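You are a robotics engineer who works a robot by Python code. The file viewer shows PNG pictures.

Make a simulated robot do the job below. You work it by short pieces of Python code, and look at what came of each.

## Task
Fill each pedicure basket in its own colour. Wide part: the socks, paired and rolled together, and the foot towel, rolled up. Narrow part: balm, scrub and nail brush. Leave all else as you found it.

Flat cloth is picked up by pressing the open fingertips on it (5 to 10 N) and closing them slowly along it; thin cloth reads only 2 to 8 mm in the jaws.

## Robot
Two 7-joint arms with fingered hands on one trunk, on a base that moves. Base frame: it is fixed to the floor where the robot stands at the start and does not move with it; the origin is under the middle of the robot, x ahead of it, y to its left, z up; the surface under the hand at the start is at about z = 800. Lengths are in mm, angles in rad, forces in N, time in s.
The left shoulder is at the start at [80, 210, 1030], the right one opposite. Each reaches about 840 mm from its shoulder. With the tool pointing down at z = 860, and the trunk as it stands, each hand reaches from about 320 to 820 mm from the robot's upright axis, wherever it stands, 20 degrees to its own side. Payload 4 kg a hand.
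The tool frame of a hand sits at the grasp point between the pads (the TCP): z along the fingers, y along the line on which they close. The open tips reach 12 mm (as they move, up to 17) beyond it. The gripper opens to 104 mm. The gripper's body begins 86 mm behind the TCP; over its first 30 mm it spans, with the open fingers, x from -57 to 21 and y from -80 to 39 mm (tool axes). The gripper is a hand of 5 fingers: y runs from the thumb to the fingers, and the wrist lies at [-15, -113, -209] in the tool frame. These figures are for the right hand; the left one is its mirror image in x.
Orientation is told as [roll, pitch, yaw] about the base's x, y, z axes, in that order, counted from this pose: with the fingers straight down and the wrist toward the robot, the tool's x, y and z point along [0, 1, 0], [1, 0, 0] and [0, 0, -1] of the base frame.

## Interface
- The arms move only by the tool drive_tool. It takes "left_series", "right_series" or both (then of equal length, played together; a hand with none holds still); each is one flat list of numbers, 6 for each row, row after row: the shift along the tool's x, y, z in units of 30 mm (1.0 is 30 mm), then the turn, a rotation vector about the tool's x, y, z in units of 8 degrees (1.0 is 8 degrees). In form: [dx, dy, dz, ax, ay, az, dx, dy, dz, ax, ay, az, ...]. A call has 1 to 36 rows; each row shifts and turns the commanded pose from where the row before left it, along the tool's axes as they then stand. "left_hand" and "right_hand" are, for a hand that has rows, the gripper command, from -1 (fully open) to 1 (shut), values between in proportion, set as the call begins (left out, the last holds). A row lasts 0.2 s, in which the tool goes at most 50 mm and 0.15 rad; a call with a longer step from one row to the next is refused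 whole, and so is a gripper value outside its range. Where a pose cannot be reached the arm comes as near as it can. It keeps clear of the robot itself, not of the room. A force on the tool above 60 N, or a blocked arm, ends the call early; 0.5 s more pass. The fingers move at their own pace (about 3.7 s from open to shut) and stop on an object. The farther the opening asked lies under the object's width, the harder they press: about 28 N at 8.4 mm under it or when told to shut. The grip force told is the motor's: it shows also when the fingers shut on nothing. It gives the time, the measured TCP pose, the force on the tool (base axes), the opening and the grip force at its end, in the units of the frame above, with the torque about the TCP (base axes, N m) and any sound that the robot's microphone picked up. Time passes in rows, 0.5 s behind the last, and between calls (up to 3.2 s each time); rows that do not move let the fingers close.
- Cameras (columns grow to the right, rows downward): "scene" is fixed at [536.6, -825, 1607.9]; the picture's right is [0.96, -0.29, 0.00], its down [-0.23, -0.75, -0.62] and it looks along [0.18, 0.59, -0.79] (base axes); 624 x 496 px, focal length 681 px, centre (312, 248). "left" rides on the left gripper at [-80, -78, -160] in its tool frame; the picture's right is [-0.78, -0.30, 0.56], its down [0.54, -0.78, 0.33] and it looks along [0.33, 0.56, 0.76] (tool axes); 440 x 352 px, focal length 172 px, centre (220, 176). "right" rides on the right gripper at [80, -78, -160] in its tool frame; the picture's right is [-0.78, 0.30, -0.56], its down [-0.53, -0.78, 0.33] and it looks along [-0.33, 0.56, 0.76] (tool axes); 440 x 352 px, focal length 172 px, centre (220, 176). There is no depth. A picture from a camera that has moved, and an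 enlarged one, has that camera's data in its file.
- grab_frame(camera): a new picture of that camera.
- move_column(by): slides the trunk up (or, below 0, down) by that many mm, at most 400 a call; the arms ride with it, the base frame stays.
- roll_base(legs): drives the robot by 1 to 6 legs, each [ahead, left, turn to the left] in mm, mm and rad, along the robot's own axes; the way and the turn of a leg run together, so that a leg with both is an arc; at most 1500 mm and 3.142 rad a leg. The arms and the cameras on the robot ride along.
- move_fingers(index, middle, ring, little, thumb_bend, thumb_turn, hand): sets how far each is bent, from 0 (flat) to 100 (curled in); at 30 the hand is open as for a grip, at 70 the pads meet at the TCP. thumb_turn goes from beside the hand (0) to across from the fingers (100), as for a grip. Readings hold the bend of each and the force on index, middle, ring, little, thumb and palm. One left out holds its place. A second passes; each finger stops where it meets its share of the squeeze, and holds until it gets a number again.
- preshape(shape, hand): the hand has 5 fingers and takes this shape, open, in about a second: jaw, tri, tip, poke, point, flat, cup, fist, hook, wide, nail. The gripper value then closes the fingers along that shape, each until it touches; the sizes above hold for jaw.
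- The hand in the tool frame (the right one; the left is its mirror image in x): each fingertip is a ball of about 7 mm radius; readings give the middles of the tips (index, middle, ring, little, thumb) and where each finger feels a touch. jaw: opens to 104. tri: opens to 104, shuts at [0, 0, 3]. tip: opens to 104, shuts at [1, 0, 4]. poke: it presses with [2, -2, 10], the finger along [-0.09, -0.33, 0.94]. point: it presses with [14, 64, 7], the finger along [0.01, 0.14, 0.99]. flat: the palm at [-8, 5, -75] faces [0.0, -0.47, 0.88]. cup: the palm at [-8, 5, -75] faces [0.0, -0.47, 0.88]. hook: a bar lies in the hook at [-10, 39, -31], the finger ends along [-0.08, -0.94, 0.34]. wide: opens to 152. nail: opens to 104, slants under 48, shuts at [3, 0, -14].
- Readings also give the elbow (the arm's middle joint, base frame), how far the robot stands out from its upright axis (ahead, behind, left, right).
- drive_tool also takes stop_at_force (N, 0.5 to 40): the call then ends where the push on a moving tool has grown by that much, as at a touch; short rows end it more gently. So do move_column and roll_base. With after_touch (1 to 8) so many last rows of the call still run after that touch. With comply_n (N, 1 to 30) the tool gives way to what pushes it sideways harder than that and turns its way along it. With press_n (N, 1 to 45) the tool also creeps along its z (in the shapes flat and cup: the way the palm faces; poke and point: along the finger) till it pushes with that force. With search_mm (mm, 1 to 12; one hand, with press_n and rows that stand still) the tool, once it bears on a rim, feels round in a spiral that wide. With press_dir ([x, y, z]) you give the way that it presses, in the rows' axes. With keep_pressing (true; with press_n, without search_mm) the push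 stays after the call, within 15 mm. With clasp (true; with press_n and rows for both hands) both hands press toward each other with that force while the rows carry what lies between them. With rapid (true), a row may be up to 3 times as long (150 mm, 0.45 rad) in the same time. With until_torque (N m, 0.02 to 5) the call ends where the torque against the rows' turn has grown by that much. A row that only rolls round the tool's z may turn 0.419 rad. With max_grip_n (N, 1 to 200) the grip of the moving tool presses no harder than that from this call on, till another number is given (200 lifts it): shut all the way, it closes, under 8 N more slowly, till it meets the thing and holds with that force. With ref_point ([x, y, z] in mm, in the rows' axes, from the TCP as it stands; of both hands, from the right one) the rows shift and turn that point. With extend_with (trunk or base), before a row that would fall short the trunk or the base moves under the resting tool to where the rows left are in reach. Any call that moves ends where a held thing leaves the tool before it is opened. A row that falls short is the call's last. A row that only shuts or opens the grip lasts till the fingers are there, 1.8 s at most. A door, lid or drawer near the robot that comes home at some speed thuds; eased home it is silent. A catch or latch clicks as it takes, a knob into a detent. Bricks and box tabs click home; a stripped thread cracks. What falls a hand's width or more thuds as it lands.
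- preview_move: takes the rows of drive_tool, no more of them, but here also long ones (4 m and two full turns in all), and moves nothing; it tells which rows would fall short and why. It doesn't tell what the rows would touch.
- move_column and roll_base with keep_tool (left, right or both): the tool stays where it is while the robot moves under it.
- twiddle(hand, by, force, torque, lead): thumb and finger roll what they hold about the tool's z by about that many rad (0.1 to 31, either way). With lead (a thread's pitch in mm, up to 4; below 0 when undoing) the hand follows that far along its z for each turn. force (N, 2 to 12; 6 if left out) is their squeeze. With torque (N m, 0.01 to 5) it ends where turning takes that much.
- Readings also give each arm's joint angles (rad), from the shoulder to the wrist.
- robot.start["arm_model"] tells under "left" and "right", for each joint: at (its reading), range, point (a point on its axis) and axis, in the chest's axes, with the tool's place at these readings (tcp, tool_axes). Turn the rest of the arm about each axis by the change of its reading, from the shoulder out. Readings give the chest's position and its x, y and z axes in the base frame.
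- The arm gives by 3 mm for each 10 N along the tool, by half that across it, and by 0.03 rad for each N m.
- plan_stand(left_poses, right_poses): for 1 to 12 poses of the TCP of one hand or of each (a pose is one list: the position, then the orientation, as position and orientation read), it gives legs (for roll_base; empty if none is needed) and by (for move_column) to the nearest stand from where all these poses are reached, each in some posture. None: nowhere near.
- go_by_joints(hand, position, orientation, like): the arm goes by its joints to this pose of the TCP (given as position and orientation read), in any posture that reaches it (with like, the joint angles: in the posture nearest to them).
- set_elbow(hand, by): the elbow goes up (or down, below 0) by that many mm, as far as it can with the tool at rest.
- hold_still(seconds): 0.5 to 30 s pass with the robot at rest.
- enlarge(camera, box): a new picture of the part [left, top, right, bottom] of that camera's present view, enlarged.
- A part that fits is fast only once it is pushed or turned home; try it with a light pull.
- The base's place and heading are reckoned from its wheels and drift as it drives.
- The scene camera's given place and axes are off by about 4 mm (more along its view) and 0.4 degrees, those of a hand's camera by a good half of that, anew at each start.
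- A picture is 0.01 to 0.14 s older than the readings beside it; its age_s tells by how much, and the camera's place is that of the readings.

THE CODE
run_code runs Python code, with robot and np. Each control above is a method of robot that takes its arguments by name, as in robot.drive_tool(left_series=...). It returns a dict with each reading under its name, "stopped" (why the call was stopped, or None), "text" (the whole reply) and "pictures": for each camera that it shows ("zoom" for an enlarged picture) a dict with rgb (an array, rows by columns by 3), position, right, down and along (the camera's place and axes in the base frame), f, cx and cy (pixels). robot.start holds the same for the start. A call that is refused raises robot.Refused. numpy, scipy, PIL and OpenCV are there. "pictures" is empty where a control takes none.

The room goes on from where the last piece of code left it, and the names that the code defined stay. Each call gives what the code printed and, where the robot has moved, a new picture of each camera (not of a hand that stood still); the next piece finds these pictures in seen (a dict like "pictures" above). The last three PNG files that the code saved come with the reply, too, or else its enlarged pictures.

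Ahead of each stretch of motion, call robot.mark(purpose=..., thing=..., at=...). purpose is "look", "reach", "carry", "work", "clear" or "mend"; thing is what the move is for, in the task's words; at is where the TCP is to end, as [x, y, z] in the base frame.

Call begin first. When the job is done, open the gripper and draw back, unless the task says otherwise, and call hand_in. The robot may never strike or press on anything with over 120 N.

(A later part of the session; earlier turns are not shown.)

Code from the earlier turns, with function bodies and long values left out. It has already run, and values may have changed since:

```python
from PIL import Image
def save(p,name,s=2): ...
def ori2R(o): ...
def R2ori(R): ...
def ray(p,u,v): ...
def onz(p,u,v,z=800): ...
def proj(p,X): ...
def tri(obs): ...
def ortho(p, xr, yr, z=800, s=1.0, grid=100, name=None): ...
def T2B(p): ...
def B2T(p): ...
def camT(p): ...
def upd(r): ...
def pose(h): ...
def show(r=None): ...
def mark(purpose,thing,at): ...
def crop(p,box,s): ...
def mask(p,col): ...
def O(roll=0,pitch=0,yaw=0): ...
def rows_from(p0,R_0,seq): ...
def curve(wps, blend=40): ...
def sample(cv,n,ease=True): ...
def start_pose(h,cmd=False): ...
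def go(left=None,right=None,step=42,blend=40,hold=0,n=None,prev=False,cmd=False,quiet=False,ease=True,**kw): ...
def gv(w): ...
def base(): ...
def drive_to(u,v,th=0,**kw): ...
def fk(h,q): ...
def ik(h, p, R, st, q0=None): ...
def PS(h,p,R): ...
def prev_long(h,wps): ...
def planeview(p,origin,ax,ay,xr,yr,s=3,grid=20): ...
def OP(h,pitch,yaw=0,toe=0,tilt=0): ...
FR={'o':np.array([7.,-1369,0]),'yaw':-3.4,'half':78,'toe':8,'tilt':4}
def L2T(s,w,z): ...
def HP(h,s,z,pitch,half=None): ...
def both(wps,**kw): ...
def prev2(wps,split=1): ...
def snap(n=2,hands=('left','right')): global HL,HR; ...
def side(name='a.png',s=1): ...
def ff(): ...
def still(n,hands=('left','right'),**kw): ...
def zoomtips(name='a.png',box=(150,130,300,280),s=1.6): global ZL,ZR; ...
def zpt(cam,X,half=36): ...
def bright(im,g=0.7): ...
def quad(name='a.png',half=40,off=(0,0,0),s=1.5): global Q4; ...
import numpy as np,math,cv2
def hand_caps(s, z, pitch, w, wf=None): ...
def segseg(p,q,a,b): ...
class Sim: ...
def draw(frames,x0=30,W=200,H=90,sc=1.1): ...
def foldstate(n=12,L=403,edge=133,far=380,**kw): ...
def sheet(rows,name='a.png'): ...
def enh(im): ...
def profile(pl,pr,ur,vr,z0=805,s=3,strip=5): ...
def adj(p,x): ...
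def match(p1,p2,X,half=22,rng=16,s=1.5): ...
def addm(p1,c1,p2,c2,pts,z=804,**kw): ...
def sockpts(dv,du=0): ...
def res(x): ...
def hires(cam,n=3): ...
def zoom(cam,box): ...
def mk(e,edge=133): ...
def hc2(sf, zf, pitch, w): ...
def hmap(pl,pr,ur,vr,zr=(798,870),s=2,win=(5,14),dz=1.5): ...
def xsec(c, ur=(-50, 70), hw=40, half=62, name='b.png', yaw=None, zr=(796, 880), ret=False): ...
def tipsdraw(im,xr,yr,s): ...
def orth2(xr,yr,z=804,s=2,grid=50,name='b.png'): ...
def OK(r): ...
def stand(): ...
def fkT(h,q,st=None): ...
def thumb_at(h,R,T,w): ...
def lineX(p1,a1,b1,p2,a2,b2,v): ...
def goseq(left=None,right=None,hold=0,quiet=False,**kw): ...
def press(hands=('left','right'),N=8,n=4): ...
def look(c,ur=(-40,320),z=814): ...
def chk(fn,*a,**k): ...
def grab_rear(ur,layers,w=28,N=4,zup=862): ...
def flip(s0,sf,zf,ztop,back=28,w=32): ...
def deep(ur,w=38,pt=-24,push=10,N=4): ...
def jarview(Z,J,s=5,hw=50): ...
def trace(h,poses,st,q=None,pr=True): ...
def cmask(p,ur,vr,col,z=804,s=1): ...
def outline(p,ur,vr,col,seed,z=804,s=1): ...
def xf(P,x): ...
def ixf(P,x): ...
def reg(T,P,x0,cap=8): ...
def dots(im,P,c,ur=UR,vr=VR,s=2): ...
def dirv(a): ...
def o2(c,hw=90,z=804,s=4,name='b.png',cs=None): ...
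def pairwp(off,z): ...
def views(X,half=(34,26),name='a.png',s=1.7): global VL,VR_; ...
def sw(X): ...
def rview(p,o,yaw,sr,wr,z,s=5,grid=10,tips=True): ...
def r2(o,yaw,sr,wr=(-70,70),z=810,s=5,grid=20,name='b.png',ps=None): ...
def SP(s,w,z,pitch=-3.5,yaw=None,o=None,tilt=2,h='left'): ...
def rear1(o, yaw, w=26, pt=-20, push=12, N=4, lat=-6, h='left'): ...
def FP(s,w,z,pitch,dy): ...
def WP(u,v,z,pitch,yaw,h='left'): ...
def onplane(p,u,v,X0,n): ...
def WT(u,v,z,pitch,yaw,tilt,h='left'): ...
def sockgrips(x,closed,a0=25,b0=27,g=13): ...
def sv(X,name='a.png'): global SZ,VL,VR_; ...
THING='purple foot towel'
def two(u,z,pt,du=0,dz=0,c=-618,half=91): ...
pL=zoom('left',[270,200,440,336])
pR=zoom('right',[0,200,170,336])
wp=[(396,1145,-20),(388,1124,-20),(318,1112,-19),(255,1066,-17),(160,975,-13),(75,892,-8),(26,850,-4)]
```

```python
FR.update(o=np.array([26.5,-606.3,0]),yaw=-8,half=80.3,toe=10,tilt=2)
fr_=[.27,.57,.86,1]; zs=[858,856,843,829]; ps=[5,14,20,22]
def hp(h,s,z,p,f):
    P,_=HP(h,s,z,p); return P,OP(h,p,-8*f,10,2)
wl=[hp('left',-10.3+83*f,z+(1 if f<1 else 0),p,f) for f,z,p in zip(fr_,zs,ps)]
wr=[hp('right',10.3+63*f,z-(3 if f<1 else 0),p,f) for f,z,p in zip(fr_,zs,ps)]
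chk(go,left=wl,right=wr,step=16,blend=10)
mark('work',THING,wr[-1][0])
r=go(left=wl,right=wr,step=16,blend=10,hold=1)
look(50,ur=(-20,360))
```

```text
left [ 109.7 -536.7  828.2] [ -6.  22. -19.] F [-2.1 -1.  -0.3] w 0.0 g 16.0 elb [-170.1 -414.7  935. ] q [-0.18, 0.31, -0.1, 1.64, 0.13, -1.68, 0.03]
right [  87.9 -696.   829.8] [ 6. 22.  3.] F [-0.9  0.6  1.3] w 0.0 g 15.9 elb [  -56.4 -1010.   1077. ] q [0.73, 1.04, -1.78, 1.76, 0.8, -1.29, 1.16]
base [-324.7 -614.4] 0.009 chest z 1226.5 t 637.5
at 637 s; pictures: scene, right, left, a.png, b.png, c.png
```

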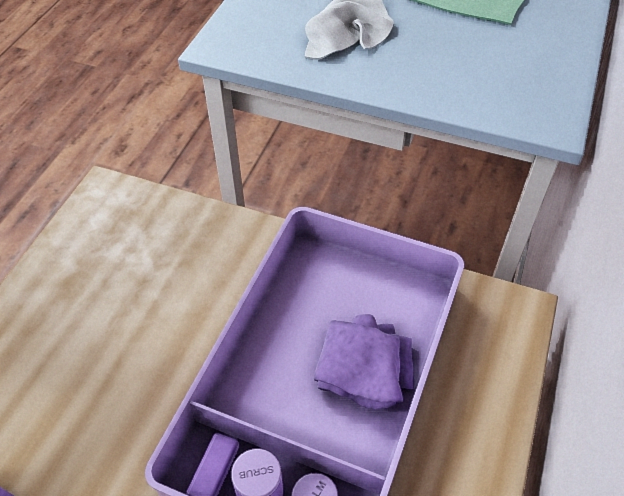

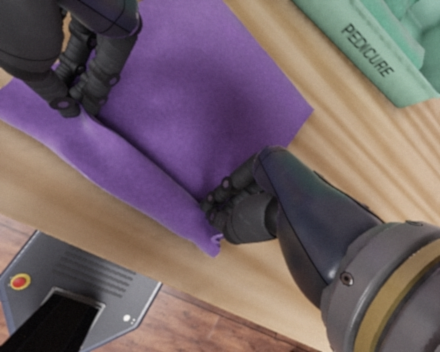

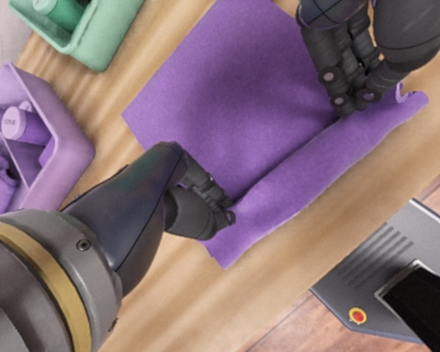

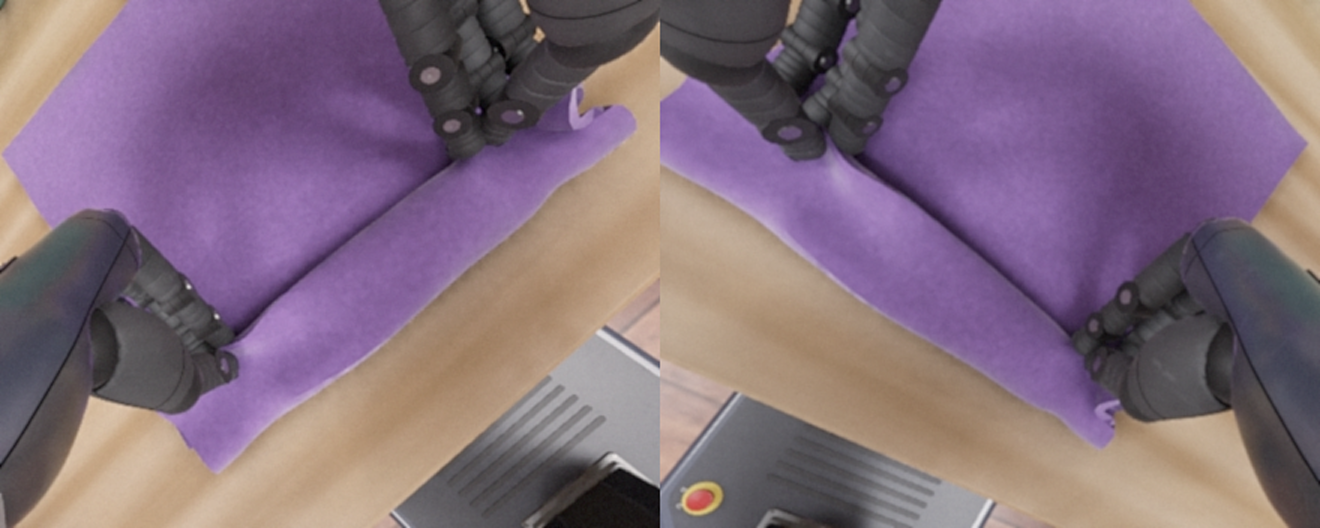

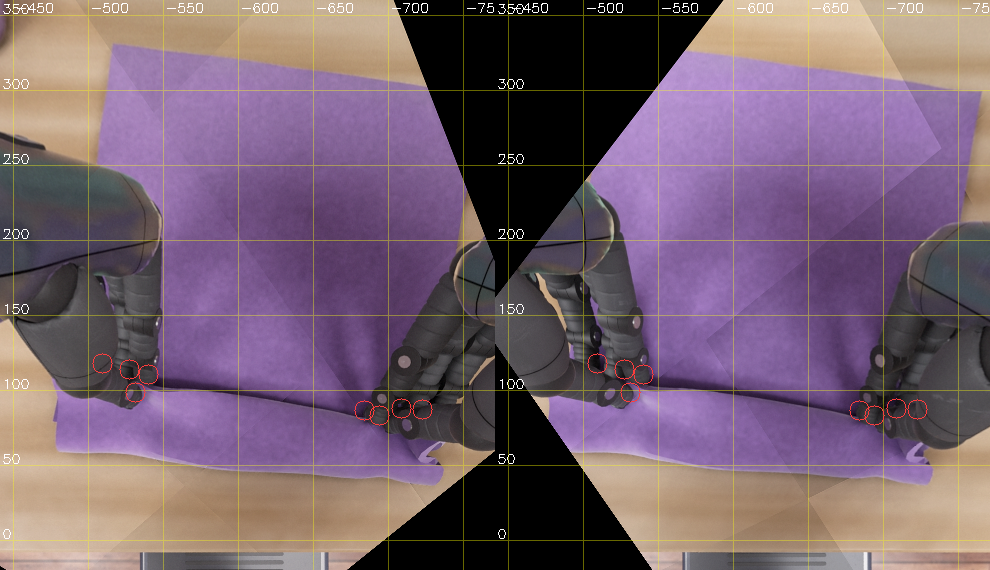

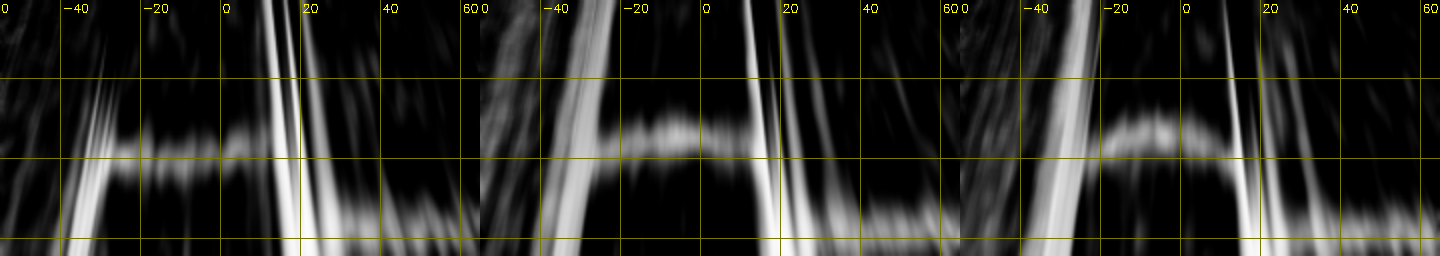

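```python
mark('clear',THING,HP('right',46,861,0)[0])
r=both([(74,831,23)],n=1,hold=3,left_hand=gv(28),right_hand=gv(28),quiet=True)
r=both([(80,849,18),(46,862,0)],step=22,blend=10,hold=1,left_hand=gv(28),right_hand=gv(28))
look(50,ur=(-20,360))
```

```text
left [  82.9 -533.4  861.4] [ -2.   0. -18.] F [-1.4 -0.3  0.4] w 27.2 g 0.1 elb [-273.  -395.5  929. ] q [-0.19, -0.04, -0.12, 2.04, 0.03, -1.35, 0.01]
right [  60.1 -692.   862.3] [2. 0. 2.] F [ 2.3 -0.9  0.1] w 27.5 g 0.0 elb [  -73.4 -1019.   1070. ] q [0.8, 0.99, -2.02, 2.1, 0.21, -1.42, 1.5]
base [-324.7 -614.4] 0.009 chest z 1227.8 t 641.0
at 641 s; pictures: scene, right, left, a.png, b.png, c.png
```

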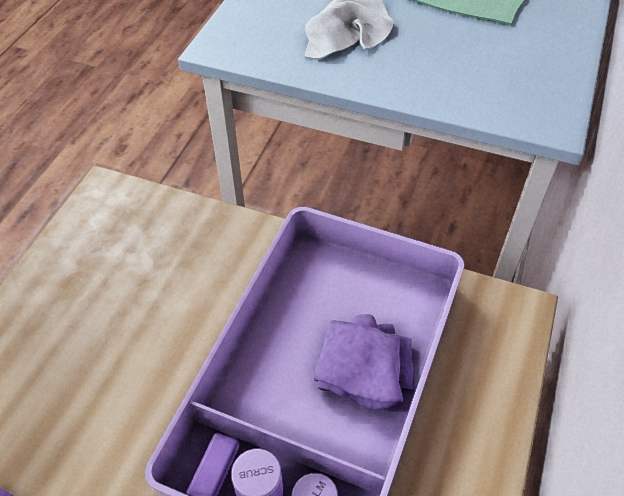

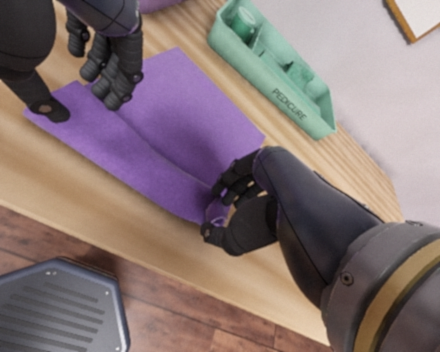

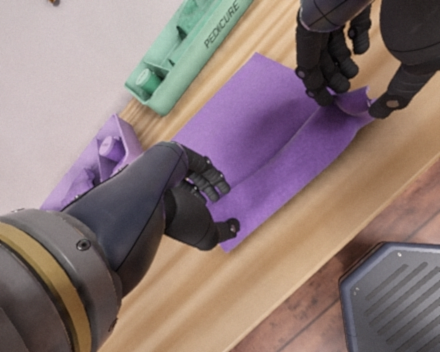

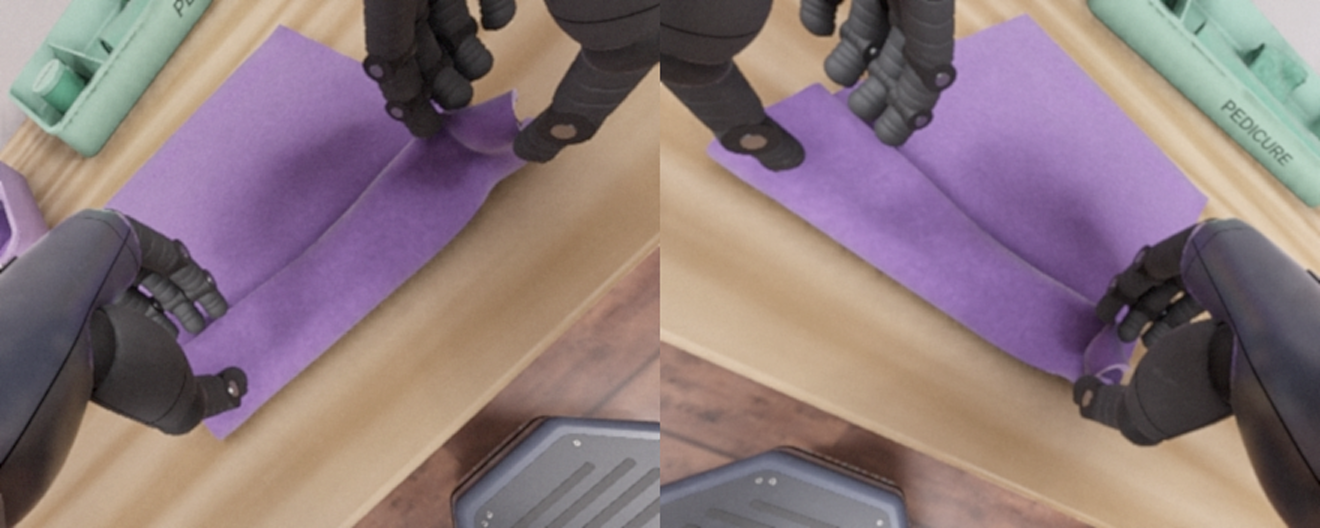

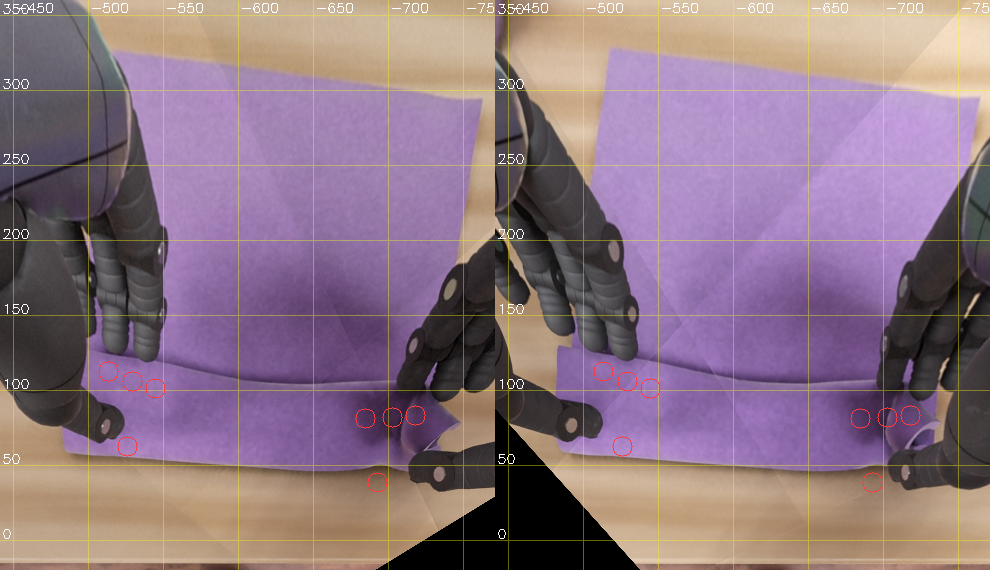

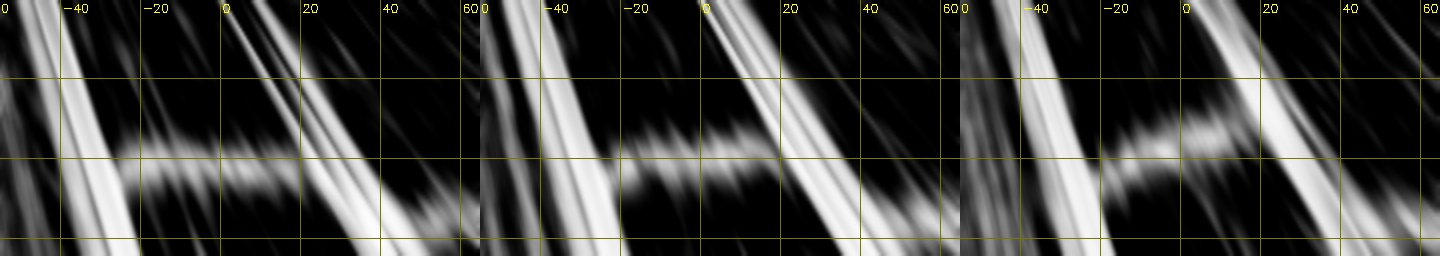

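```python
views(np.array([72,-708,828.]),half=(42,42),s=1.8)
print(VL['position'].round(),VR_['position'].round())
r2(FR['o'],FR['yaw'],(-10,120),wr=(-150,-30),z=820,s=5,ps=(VL,VR_))
```

```text
[ -16. -578. 1023.] [ -19. -622. 1024.]
at 641 s; pictures: a.png, b.png
```

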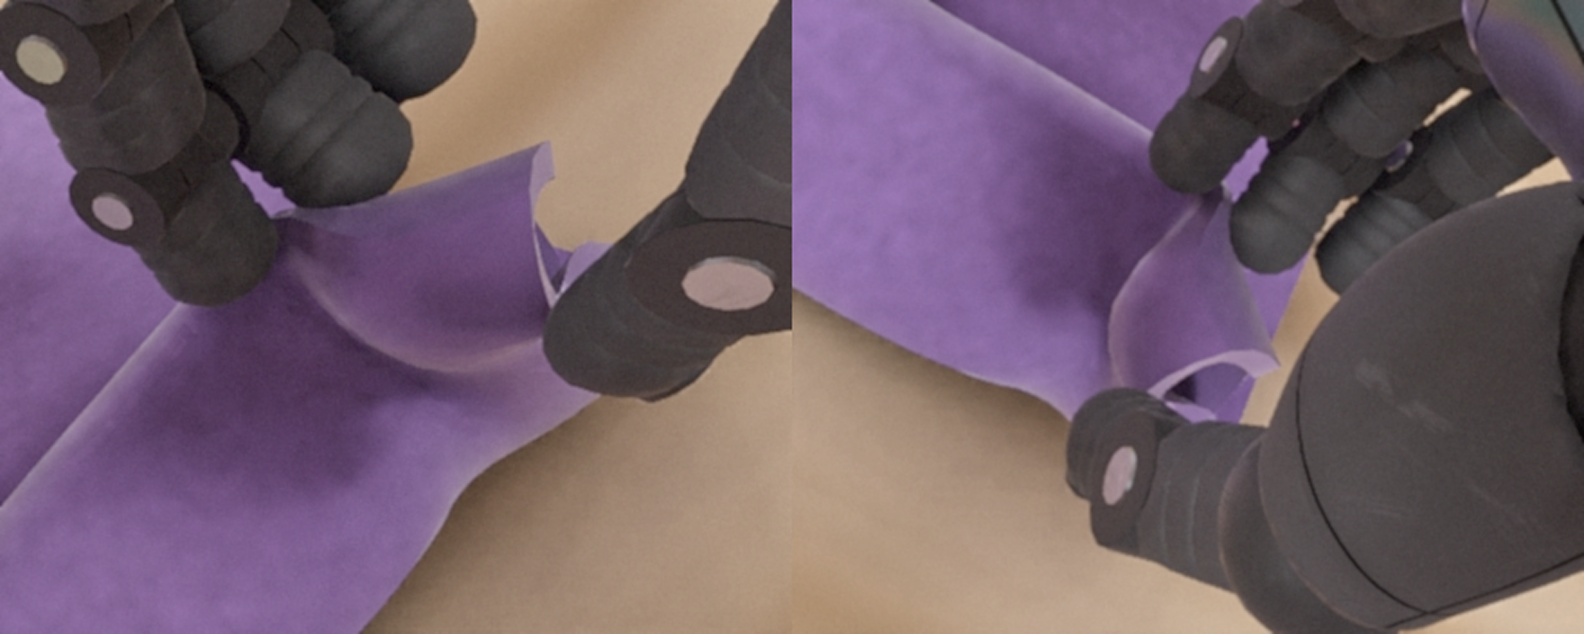

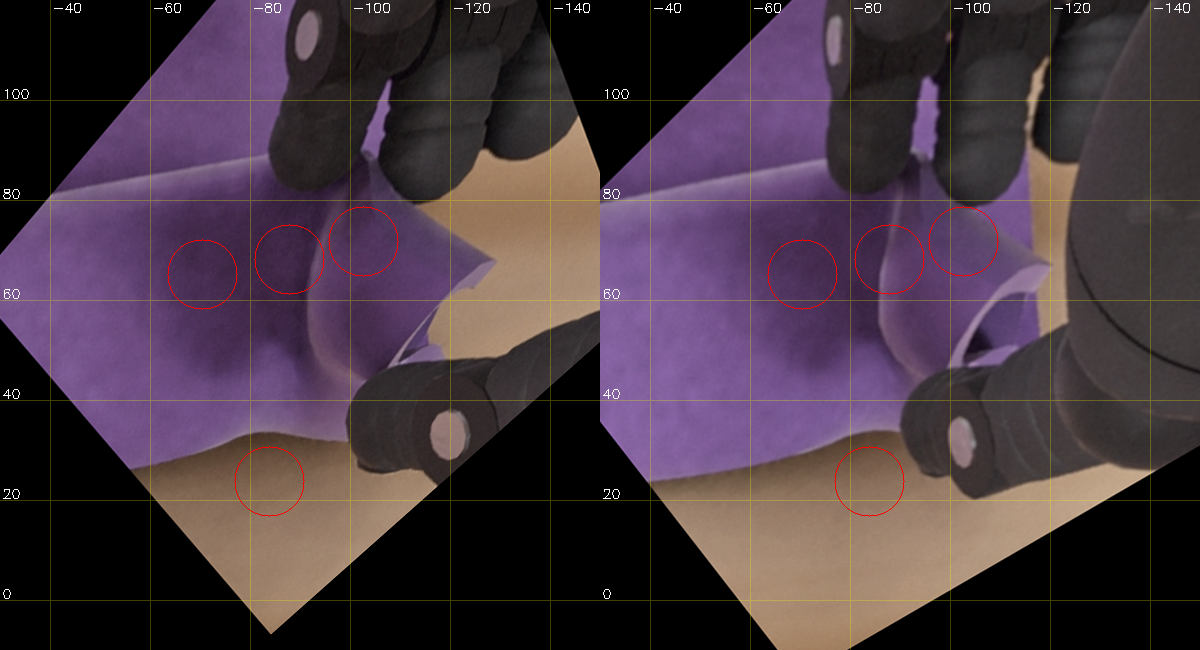

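```python
F0=dict(FR); F0['o']=L2T(0,8,0)
def setF(s=0,dyaw=0,w=0):
    FR.update(F0); o=L2T(s,w,0); FR.update(o=o,yaw=F0['yaw']+dyaw)
def sw(X):
    d=np.array(X[:2])-F0['o'][:2]; a=np.radians(F0['yaw']); return np.array([d[0]*np.cos(a)+d[1]*np.sin(a),-d[0]*np.sin(a)+d[1]*np.cos(a)])
setF(24.5,4.0)
s0,z0,pt0=grab_rear(0,3,w=28,N=4)
print(sw(pose('left')[0]),sw(pose('right')[0]))
zoomtips(box=(0,40,320,296),s=1.7)
```

```text
left ff [0.0, 0.0, 0.0, 0.0, 1.8, 0.1] tips [[87.4, -533.1, 819.2], [91.0, -516.9, 819.7], [95.5, -501.0, 824.6], [48.6, -516.7, 809.8]]
right ff [0.0, 0.0, 0.0, 0.0, 0.0, 0.0] tips [[77.0, -674.6, 821.6], [79.0, -691.8, 821.5], [80.3, -707.2, 826.1], [35.9, -685.2, 812.0]]
left [  67.7 -523.   820. ] [  1. -15. -14.] F [ 1.  -1.1  4.5] w 0.0 g 16.0 elb [-371.6 -375.5  957. ] q [-0.2, -0.39, -0.15, 2.01, -0.17, -0.72, 0.12]
right [  56.3 -682.7  822. ] [ -1. -14.   6.] F [-0.5  1.7  4.2] w 4.2 g 16.3 elb [  -77.4 -1007.   1053. ] q [0.79, 0.9, -2.34, 2.0, -0.3, -1.39, 1.72]
base [-324.7 -614.4] 0.009 chest z 1227.0 t 646.8
left ff [0.1, 0.2, 0.1, 0.0, 0.1, 0.0] tips [[73.3, -531.6, 816.3], [79.2, -514.3, 817.3], [75.0, -496.5, 820.9], [60.2, -523.0, 814.7]]
right ff [0.0, 0.1, 0.0, 0.1, 0.0, 0.1] tips [[58.2, -676.9, 819.3], [72.5, -692.2, 822.2], [64.0, -710.3, 822.7], [53.0, -684.8, 820.8]]
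[29.2 80.2] [ 40.2 -79.5]
at 647 s; pictures: scene, right, left, a.png
```

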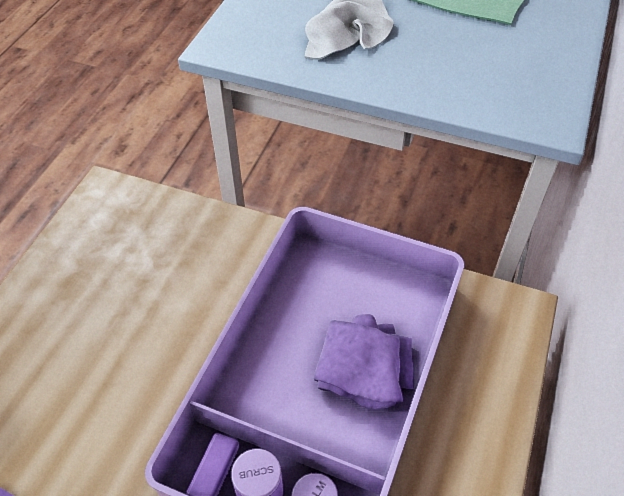

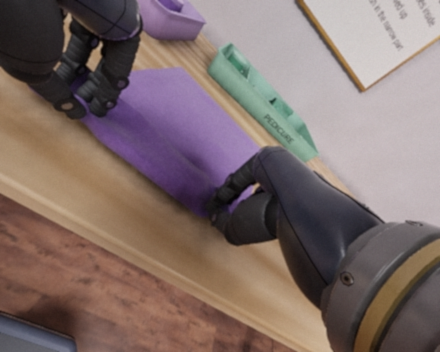

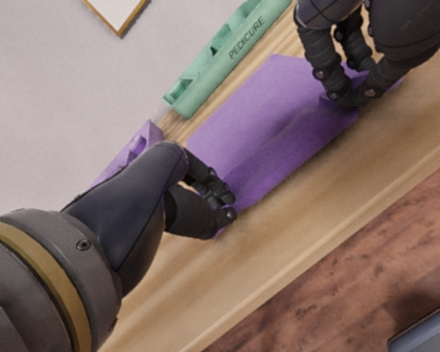

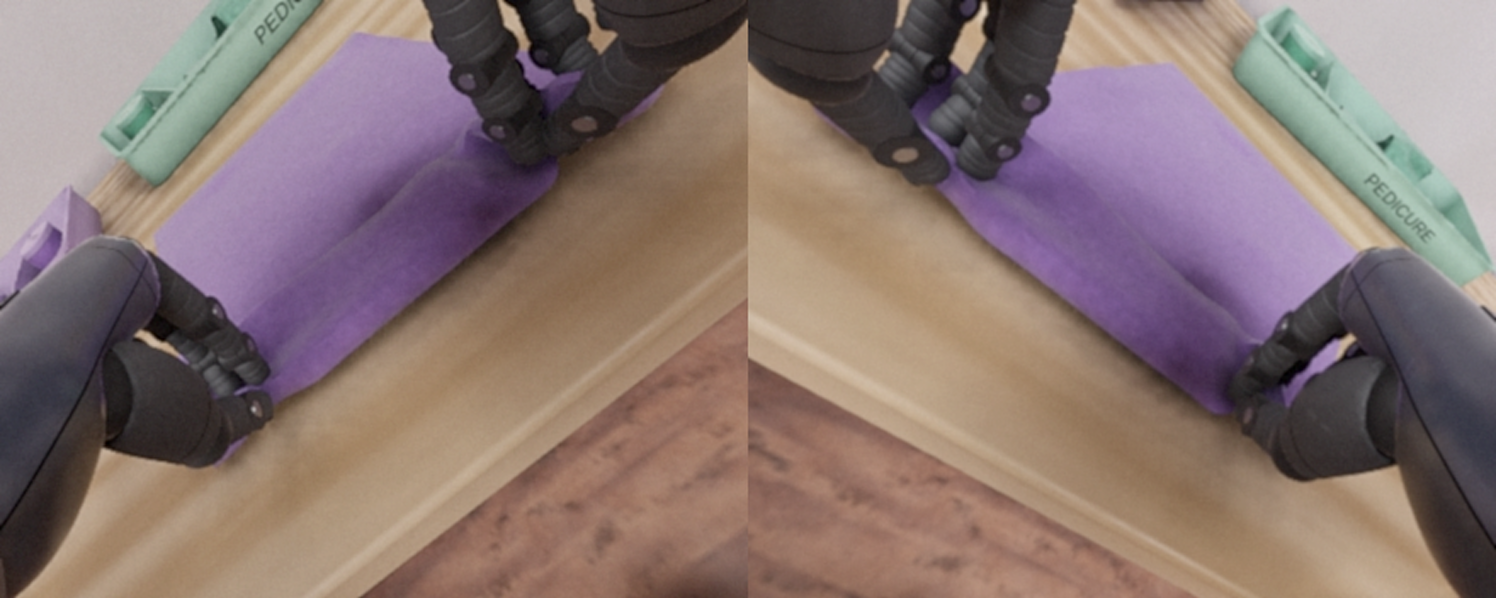

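```python
def arc2(sLf,sRf,zf,ztop,dyf=0):
    W={}
    dy0=FR['yaw']-F0['yaw']; setF()
    for h,sf in(('left',sLf),('right',sRf)):
        s0,w0=sw(pose(h)[0]); m=(s0+sf)/2-5; W[h]=[]
        for (s,z,p),f in zip([(s0+6,ztop-17,-8),(m,ztop,8),(sf-16,ztop-7,20),(sf,zf,24)],(.1,.45,.85,1)):
            W[h].append((L2T(s,w0,z),OP(h,p,F0['yaw']+dy0+(dyf-dy0)*f,10,2)))
    return W
W=arc2(119,117,836,863)
chk(go,**W,step=18,blend=12)
mark('work',THING,W['right'][-1][0])
r=go(**W,step=18,blend=12,hold=1)
look(100,ur=(0,360))
```

```text
left [ 156.6 -534.7  833.9] [ -6.  23. -19.] F [-1.9 -0.8 -0.6] w 0.0 g 15.8 elb [-123.1 -420.9  952. ] q [-0.17, 0.48, -0.09, 1.43, 0.15, -1.67, 0.01]
right [ 132.8 -693.4  834.7] [ 7. 23.  3.] F [-0.2  0.1  1.1] w 4.2 g 16.1 elb [ -33.8 -996.8 1094. ] q [0.63, 1.1, -1.7, 1.58, 0.94, -1.25, 1.05]
base [-324.7 -614.4] 0.009 chest z 1227.6 t 650.7
at 651 s; pictures: scene, right, left, a.png, b.png, c.png
```

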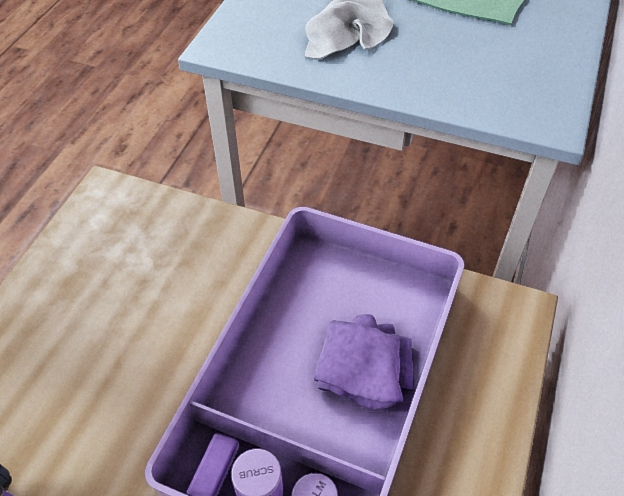

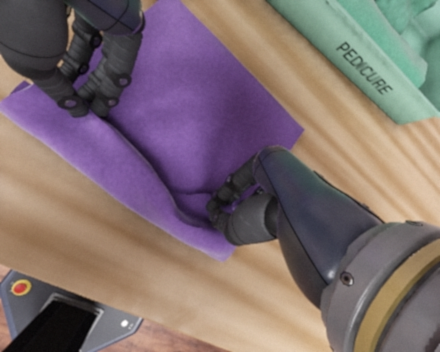

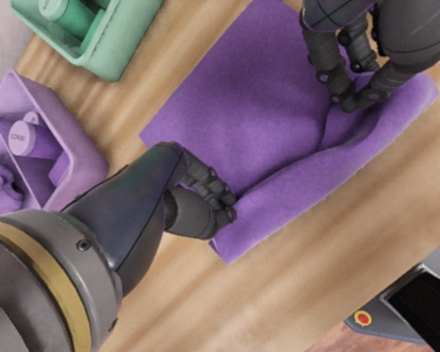

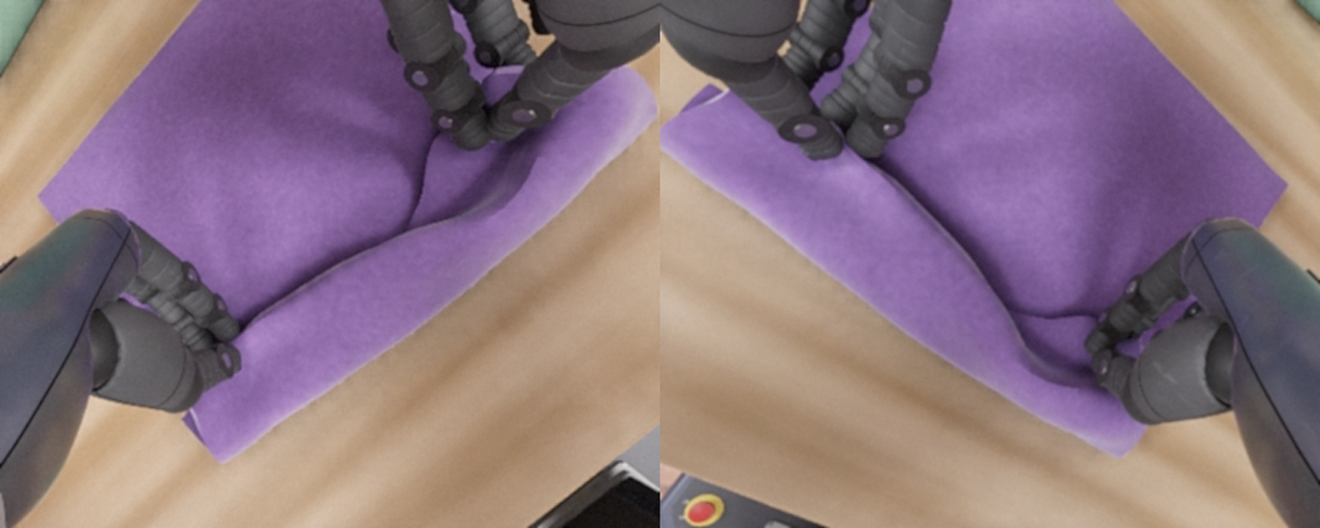

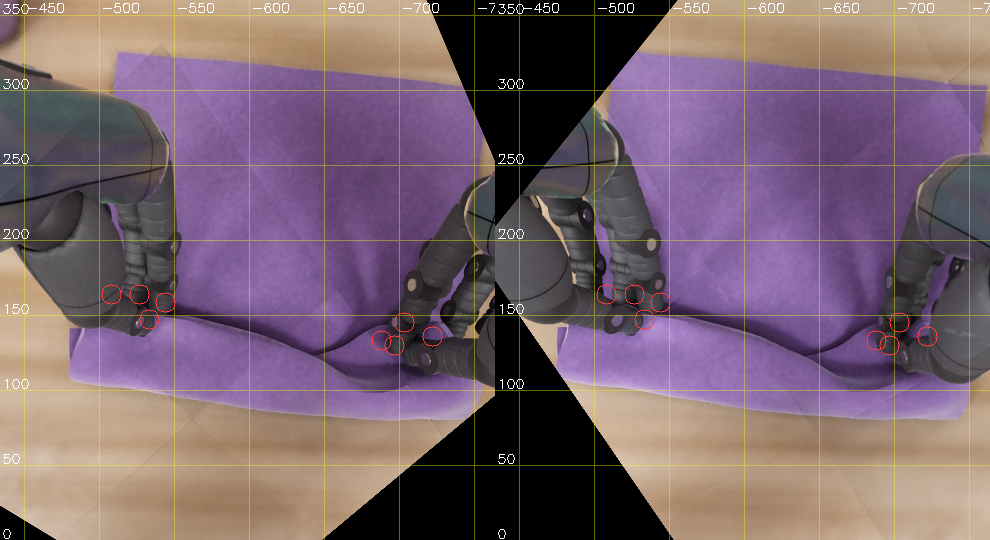

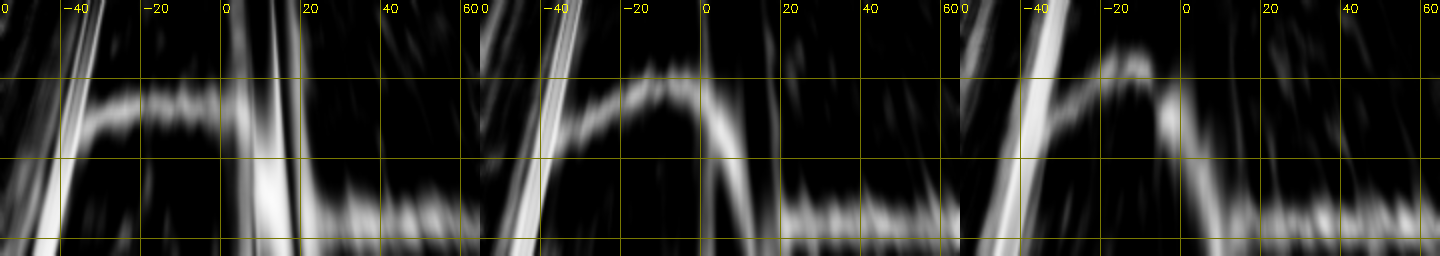

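```python
views(np.array([118,-680,825.]),half=(52,52),s=1.9)
r2(F0['o'],F0['yaw'],(40,170),wr=(-150,10),z=822,s=5,ps=(VL,VR_))
xsec(L2T(100,-52,820),ur=(-55,55),hw=22,half=52,name='c.png',zr=(796,866))
```

```text
at 651 s; pictures: a.png, b.png, c.png
```

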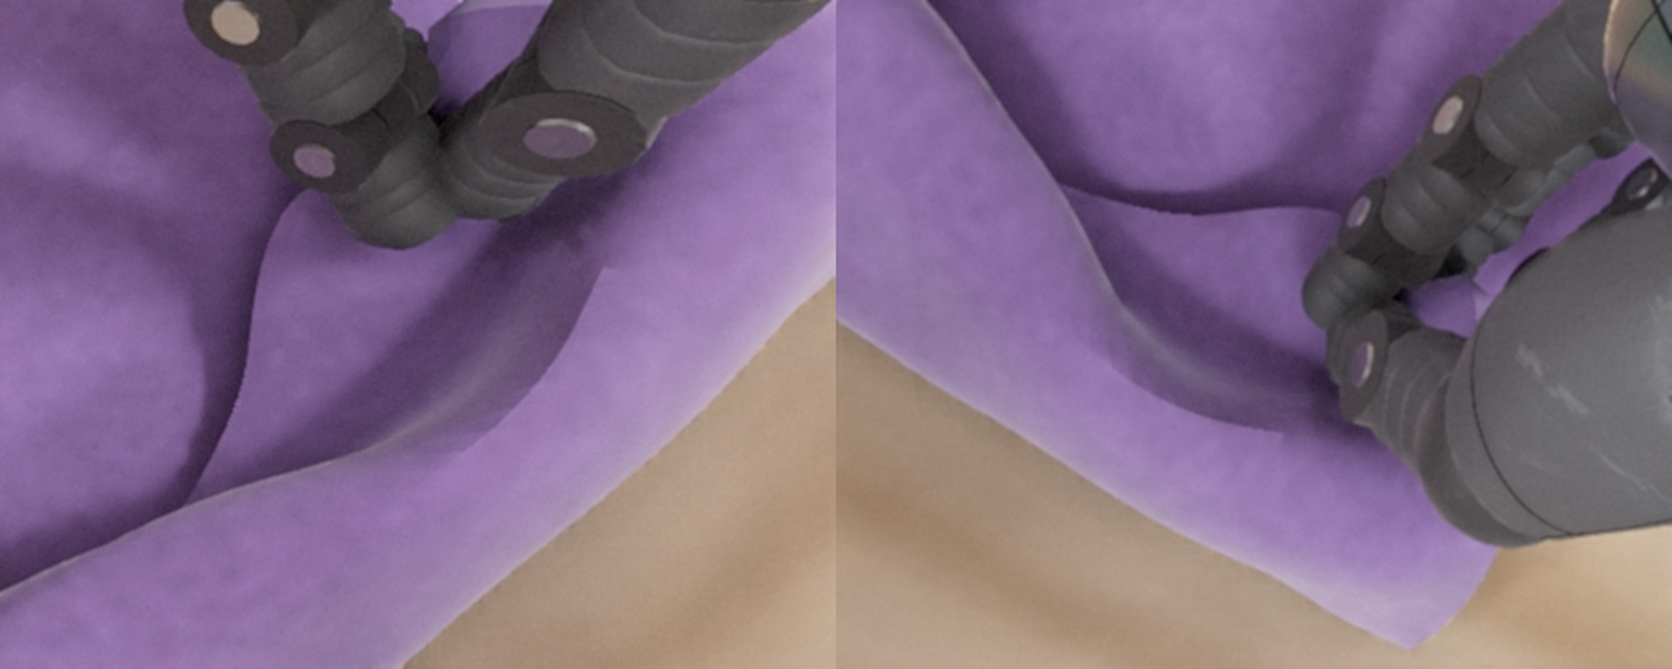

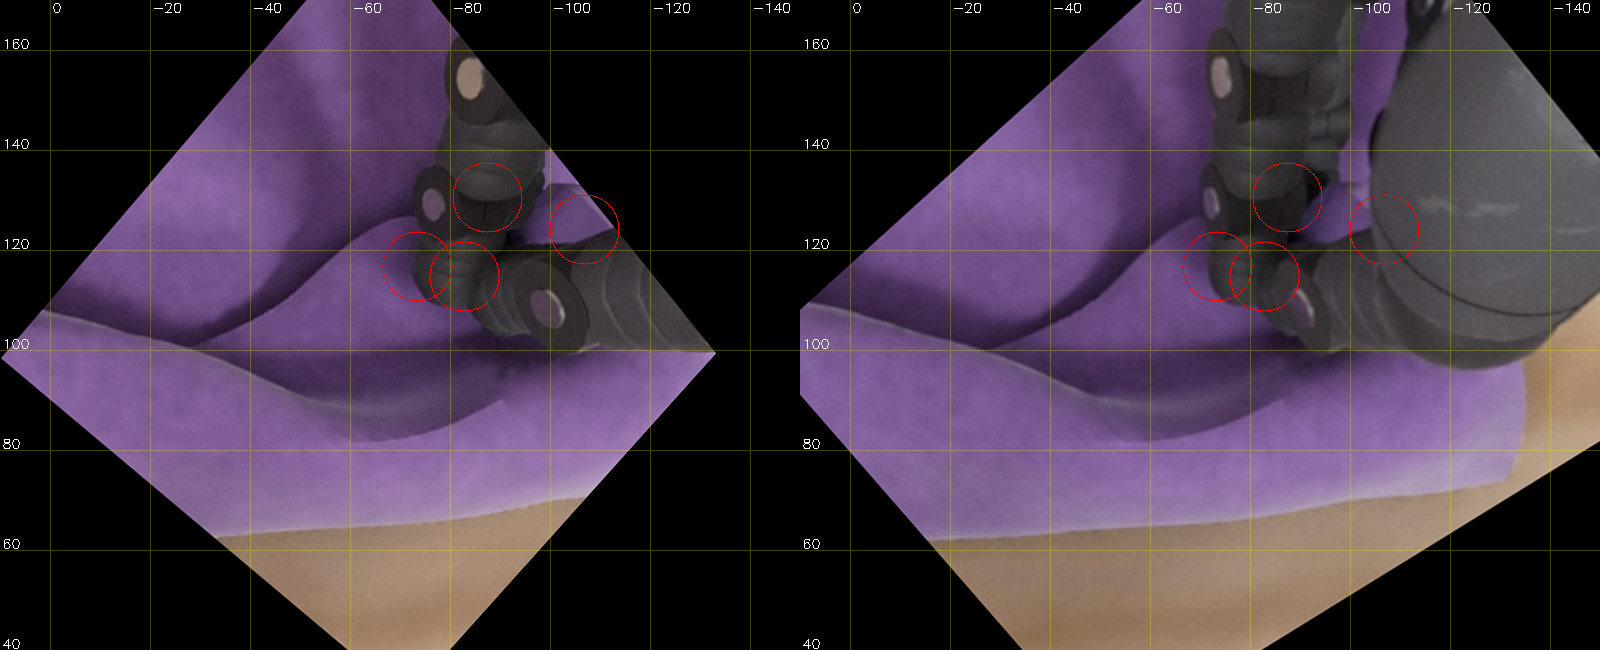

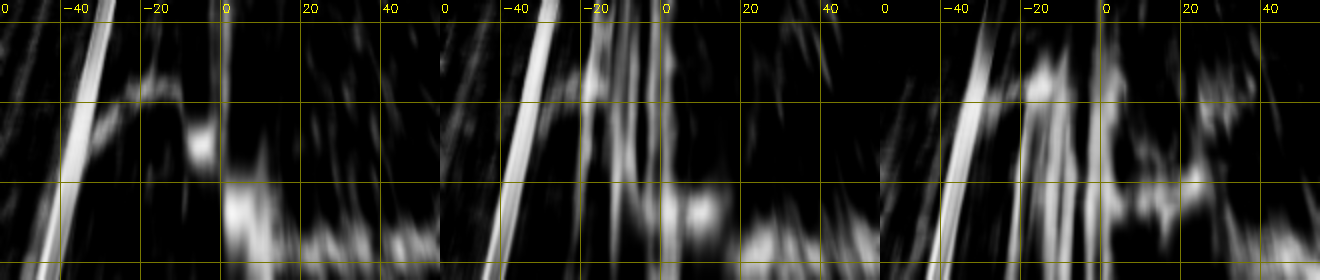

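```python
mark('mend',THING,np.array([250,-705,880.]))
pl,Rl=pose('left');pr,Rr=pose('right')
r=go(left=[(pl+np.array([1,0,3.]),Rl)],right=[(pr+np.array([1,0,3.]),Rr)],n=1,hold=4,left_hand=gv(34),right_hand=gv(34),quiet=True)
wl=[WT(168,-536,862,16,-18,2),WT(215,-544,885,4,-16,2),WT(262,-550,875,-3.5,-15,2)]
wr=[WT(146,-695,866,16,3,2,'right'),WT(196,-703,888,4,4,2,'right'),WT(248,-710,875,-3.5,5,2,'right')]
chk(go,left=wl,right=wr,step=26,blend=20)
r=go(left=wl,right=wr,step=26,blend=20,hold=1)
snap(3)
orth2((80,380),(-830,-450),z=804.5,s=2.1,grid=20)
```

```text
left [ 263.1 -549.3  875.7] [ -2.  -3. -15.] F [-2.3  1.6  1.1] w 35.0 g 0.0 elb [-119.7 -422.1  954. ] q [-0.17, 0.49, -0.1, 1.45, 0.07, -1.22, 0.02]
right [ 248.  -710.   875.1] [ 2. -3.  5.] F [-0.5  1.   0. ] w 34.9 g 0.0 elb [  -26.6 -1001.5  1112. ] q [0.63, 1.16, -1.71, 1.55, 0.55, -1.02, 1.13]
base [-324.7 -614.4] 0.009 chest z 1227.8 t 654.6
at 655 s; pictures: scene, right, left, b.png
```

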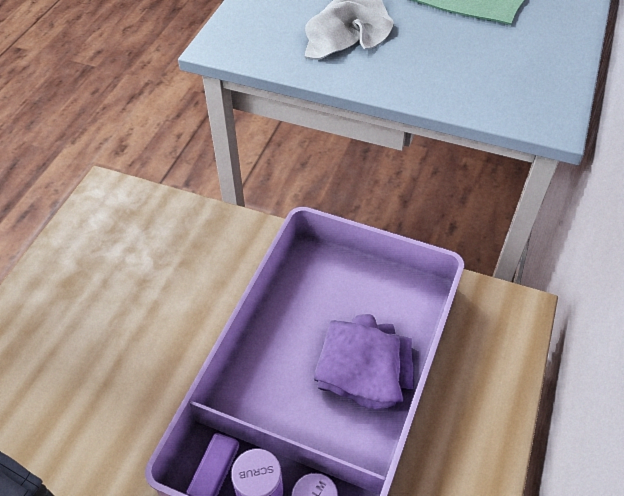

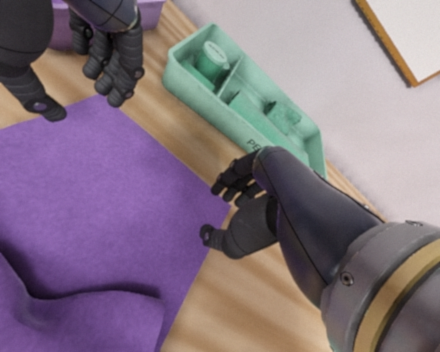

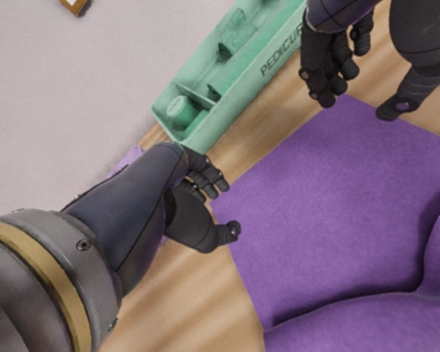

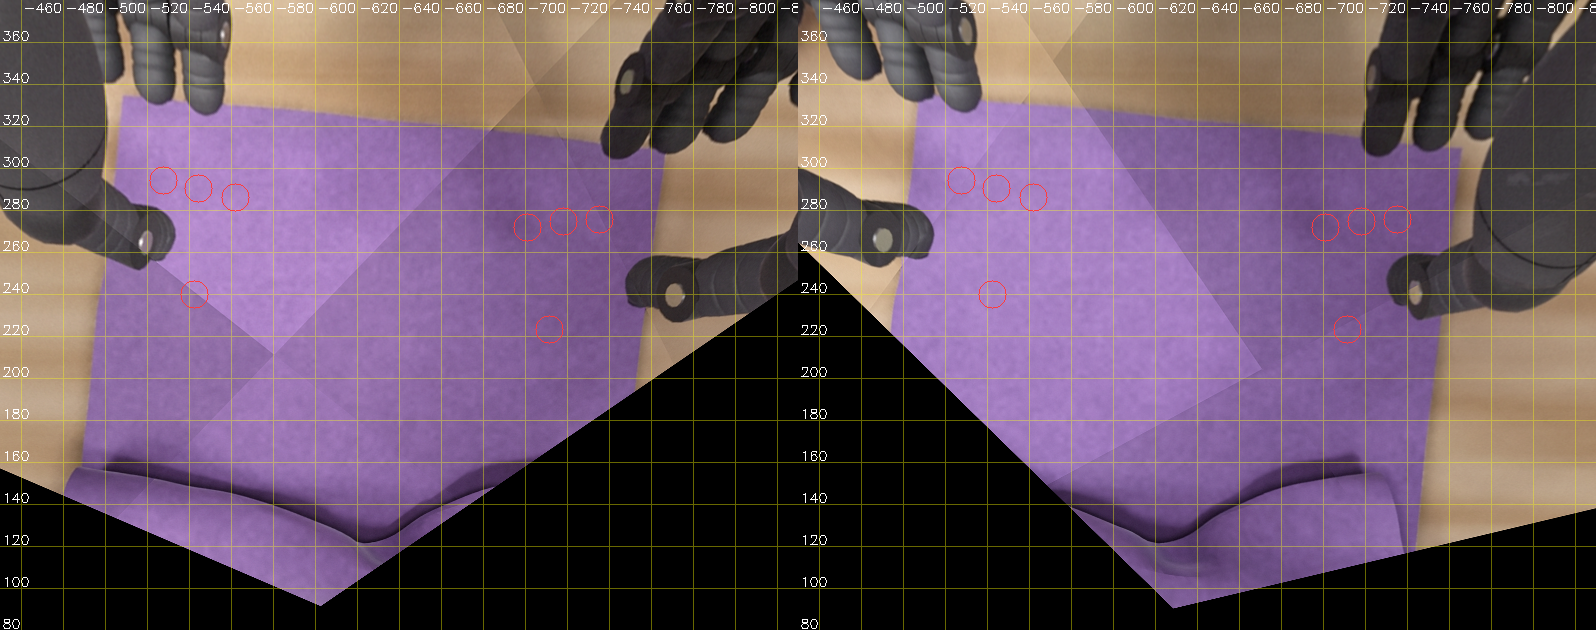

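```python
FR.update(o=np.array([322.,-637,0]),yaw=-5.5,half=80.5,toe=10,tilt=2)
wp=[(-48,846,-3.5),(-45,819,-3.5)]; chk(both,wp,step=22,blend=10)
mark('mend',THING,HP('right',*wp[-1])[0])
OK(both(wp,step=22,blend=10,hold=1,quiet=True))
press(N=8,n=3); ff()
r=still(8,left_hand=1,right_hand=1,press_n=9,max_grip_n=16); ff()
wp=[(-50,850,-6),(-62,895,-8)]; chk(both,wp,step=16,blend=10)
r=both(wp,step=16,blend=10,hold=1)
zoomtips(box=(0,40,320,296),s=1.7)
```

```text
left ff [0.1, 0.0, 0.0, 0.0, 0.0, 0.1] tips [[308.0, -566.6, 813.3], [312.2, -549.2, 812.6], [316.3, -532.7, 816.6], [260.8, -546.4, 811.4]]
right ff [0.1, 0.0, 0.0, 0.1, 0.0, 0.0] tips [[293.0, -704.0, 813.0], [294.5, -721.3, 813.3], [296.6, -738.1, 815.9], [244.1, -714.4, 811.0]]
left [ 285.9 -554.3  815.6] [ -1.  -4. -16.] F [-1.6  0.6  9.1] w 0.0 g 16.2 elb [-116.3 -423.3  954. ] q [-0.17, 0.5, -0.1, 1.21, 0.08, -1.0, -0.01]
right [ 269.9 -711.1  815.5] [ 2. -4.  4.] F [-2.1  1.2  8.4] w 0.0 g 16.7 elb [ -24.9 -980.3 1085. ] q [0.56, 1.07, -1.75, 1.34, 0.46, -0.87, 1.14]
base [-324.7 -614.4] 0.009 chest z 1227.0 t 661.2
left ff [0.0, 0.0, 0.0, 0.0, 0.0, 0.0] tips [[285.7, -562.0, 812.0], [291.9, -543.5, 811.4], [294.1, -526.9, 814.1], [275.4, -550.6, 811.5]]
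right ff [0.0, 0.0, 0.0, 0.1, 0.0, 0.0] tips [[272.2, -700.8, 812.3], [276.3, -721.0, 811.4], [271.7, -739.7, 813.7], [259.2, -712.2, 811.4]]
left [ 267.3 -551.9  888.2] [ -1.  -7. -16.] F [-2.5 -3.2 -1.1] w 0.0 g 16.0 elb [-123.9 -421.4  951. ] q [-0.17, 0.47, -0.11, 1.49, 0.05, -1.19, 0.01]
right [ 252.3 -710.8  890.2] [ 1. -8.  4.] F [-0.5  5.1  0.8] w 0.0 g 16.4 elb [  -30.4 -1003.1  1107. ] q [0.64, 1.15, -1.7, 1.61, 0.44, -1.06, 1.18]
base [-324.7 -614.4] 0.009 chest z 1227.1 t 662.9
at 663 s; pictures: scene, right, left, a.png
```

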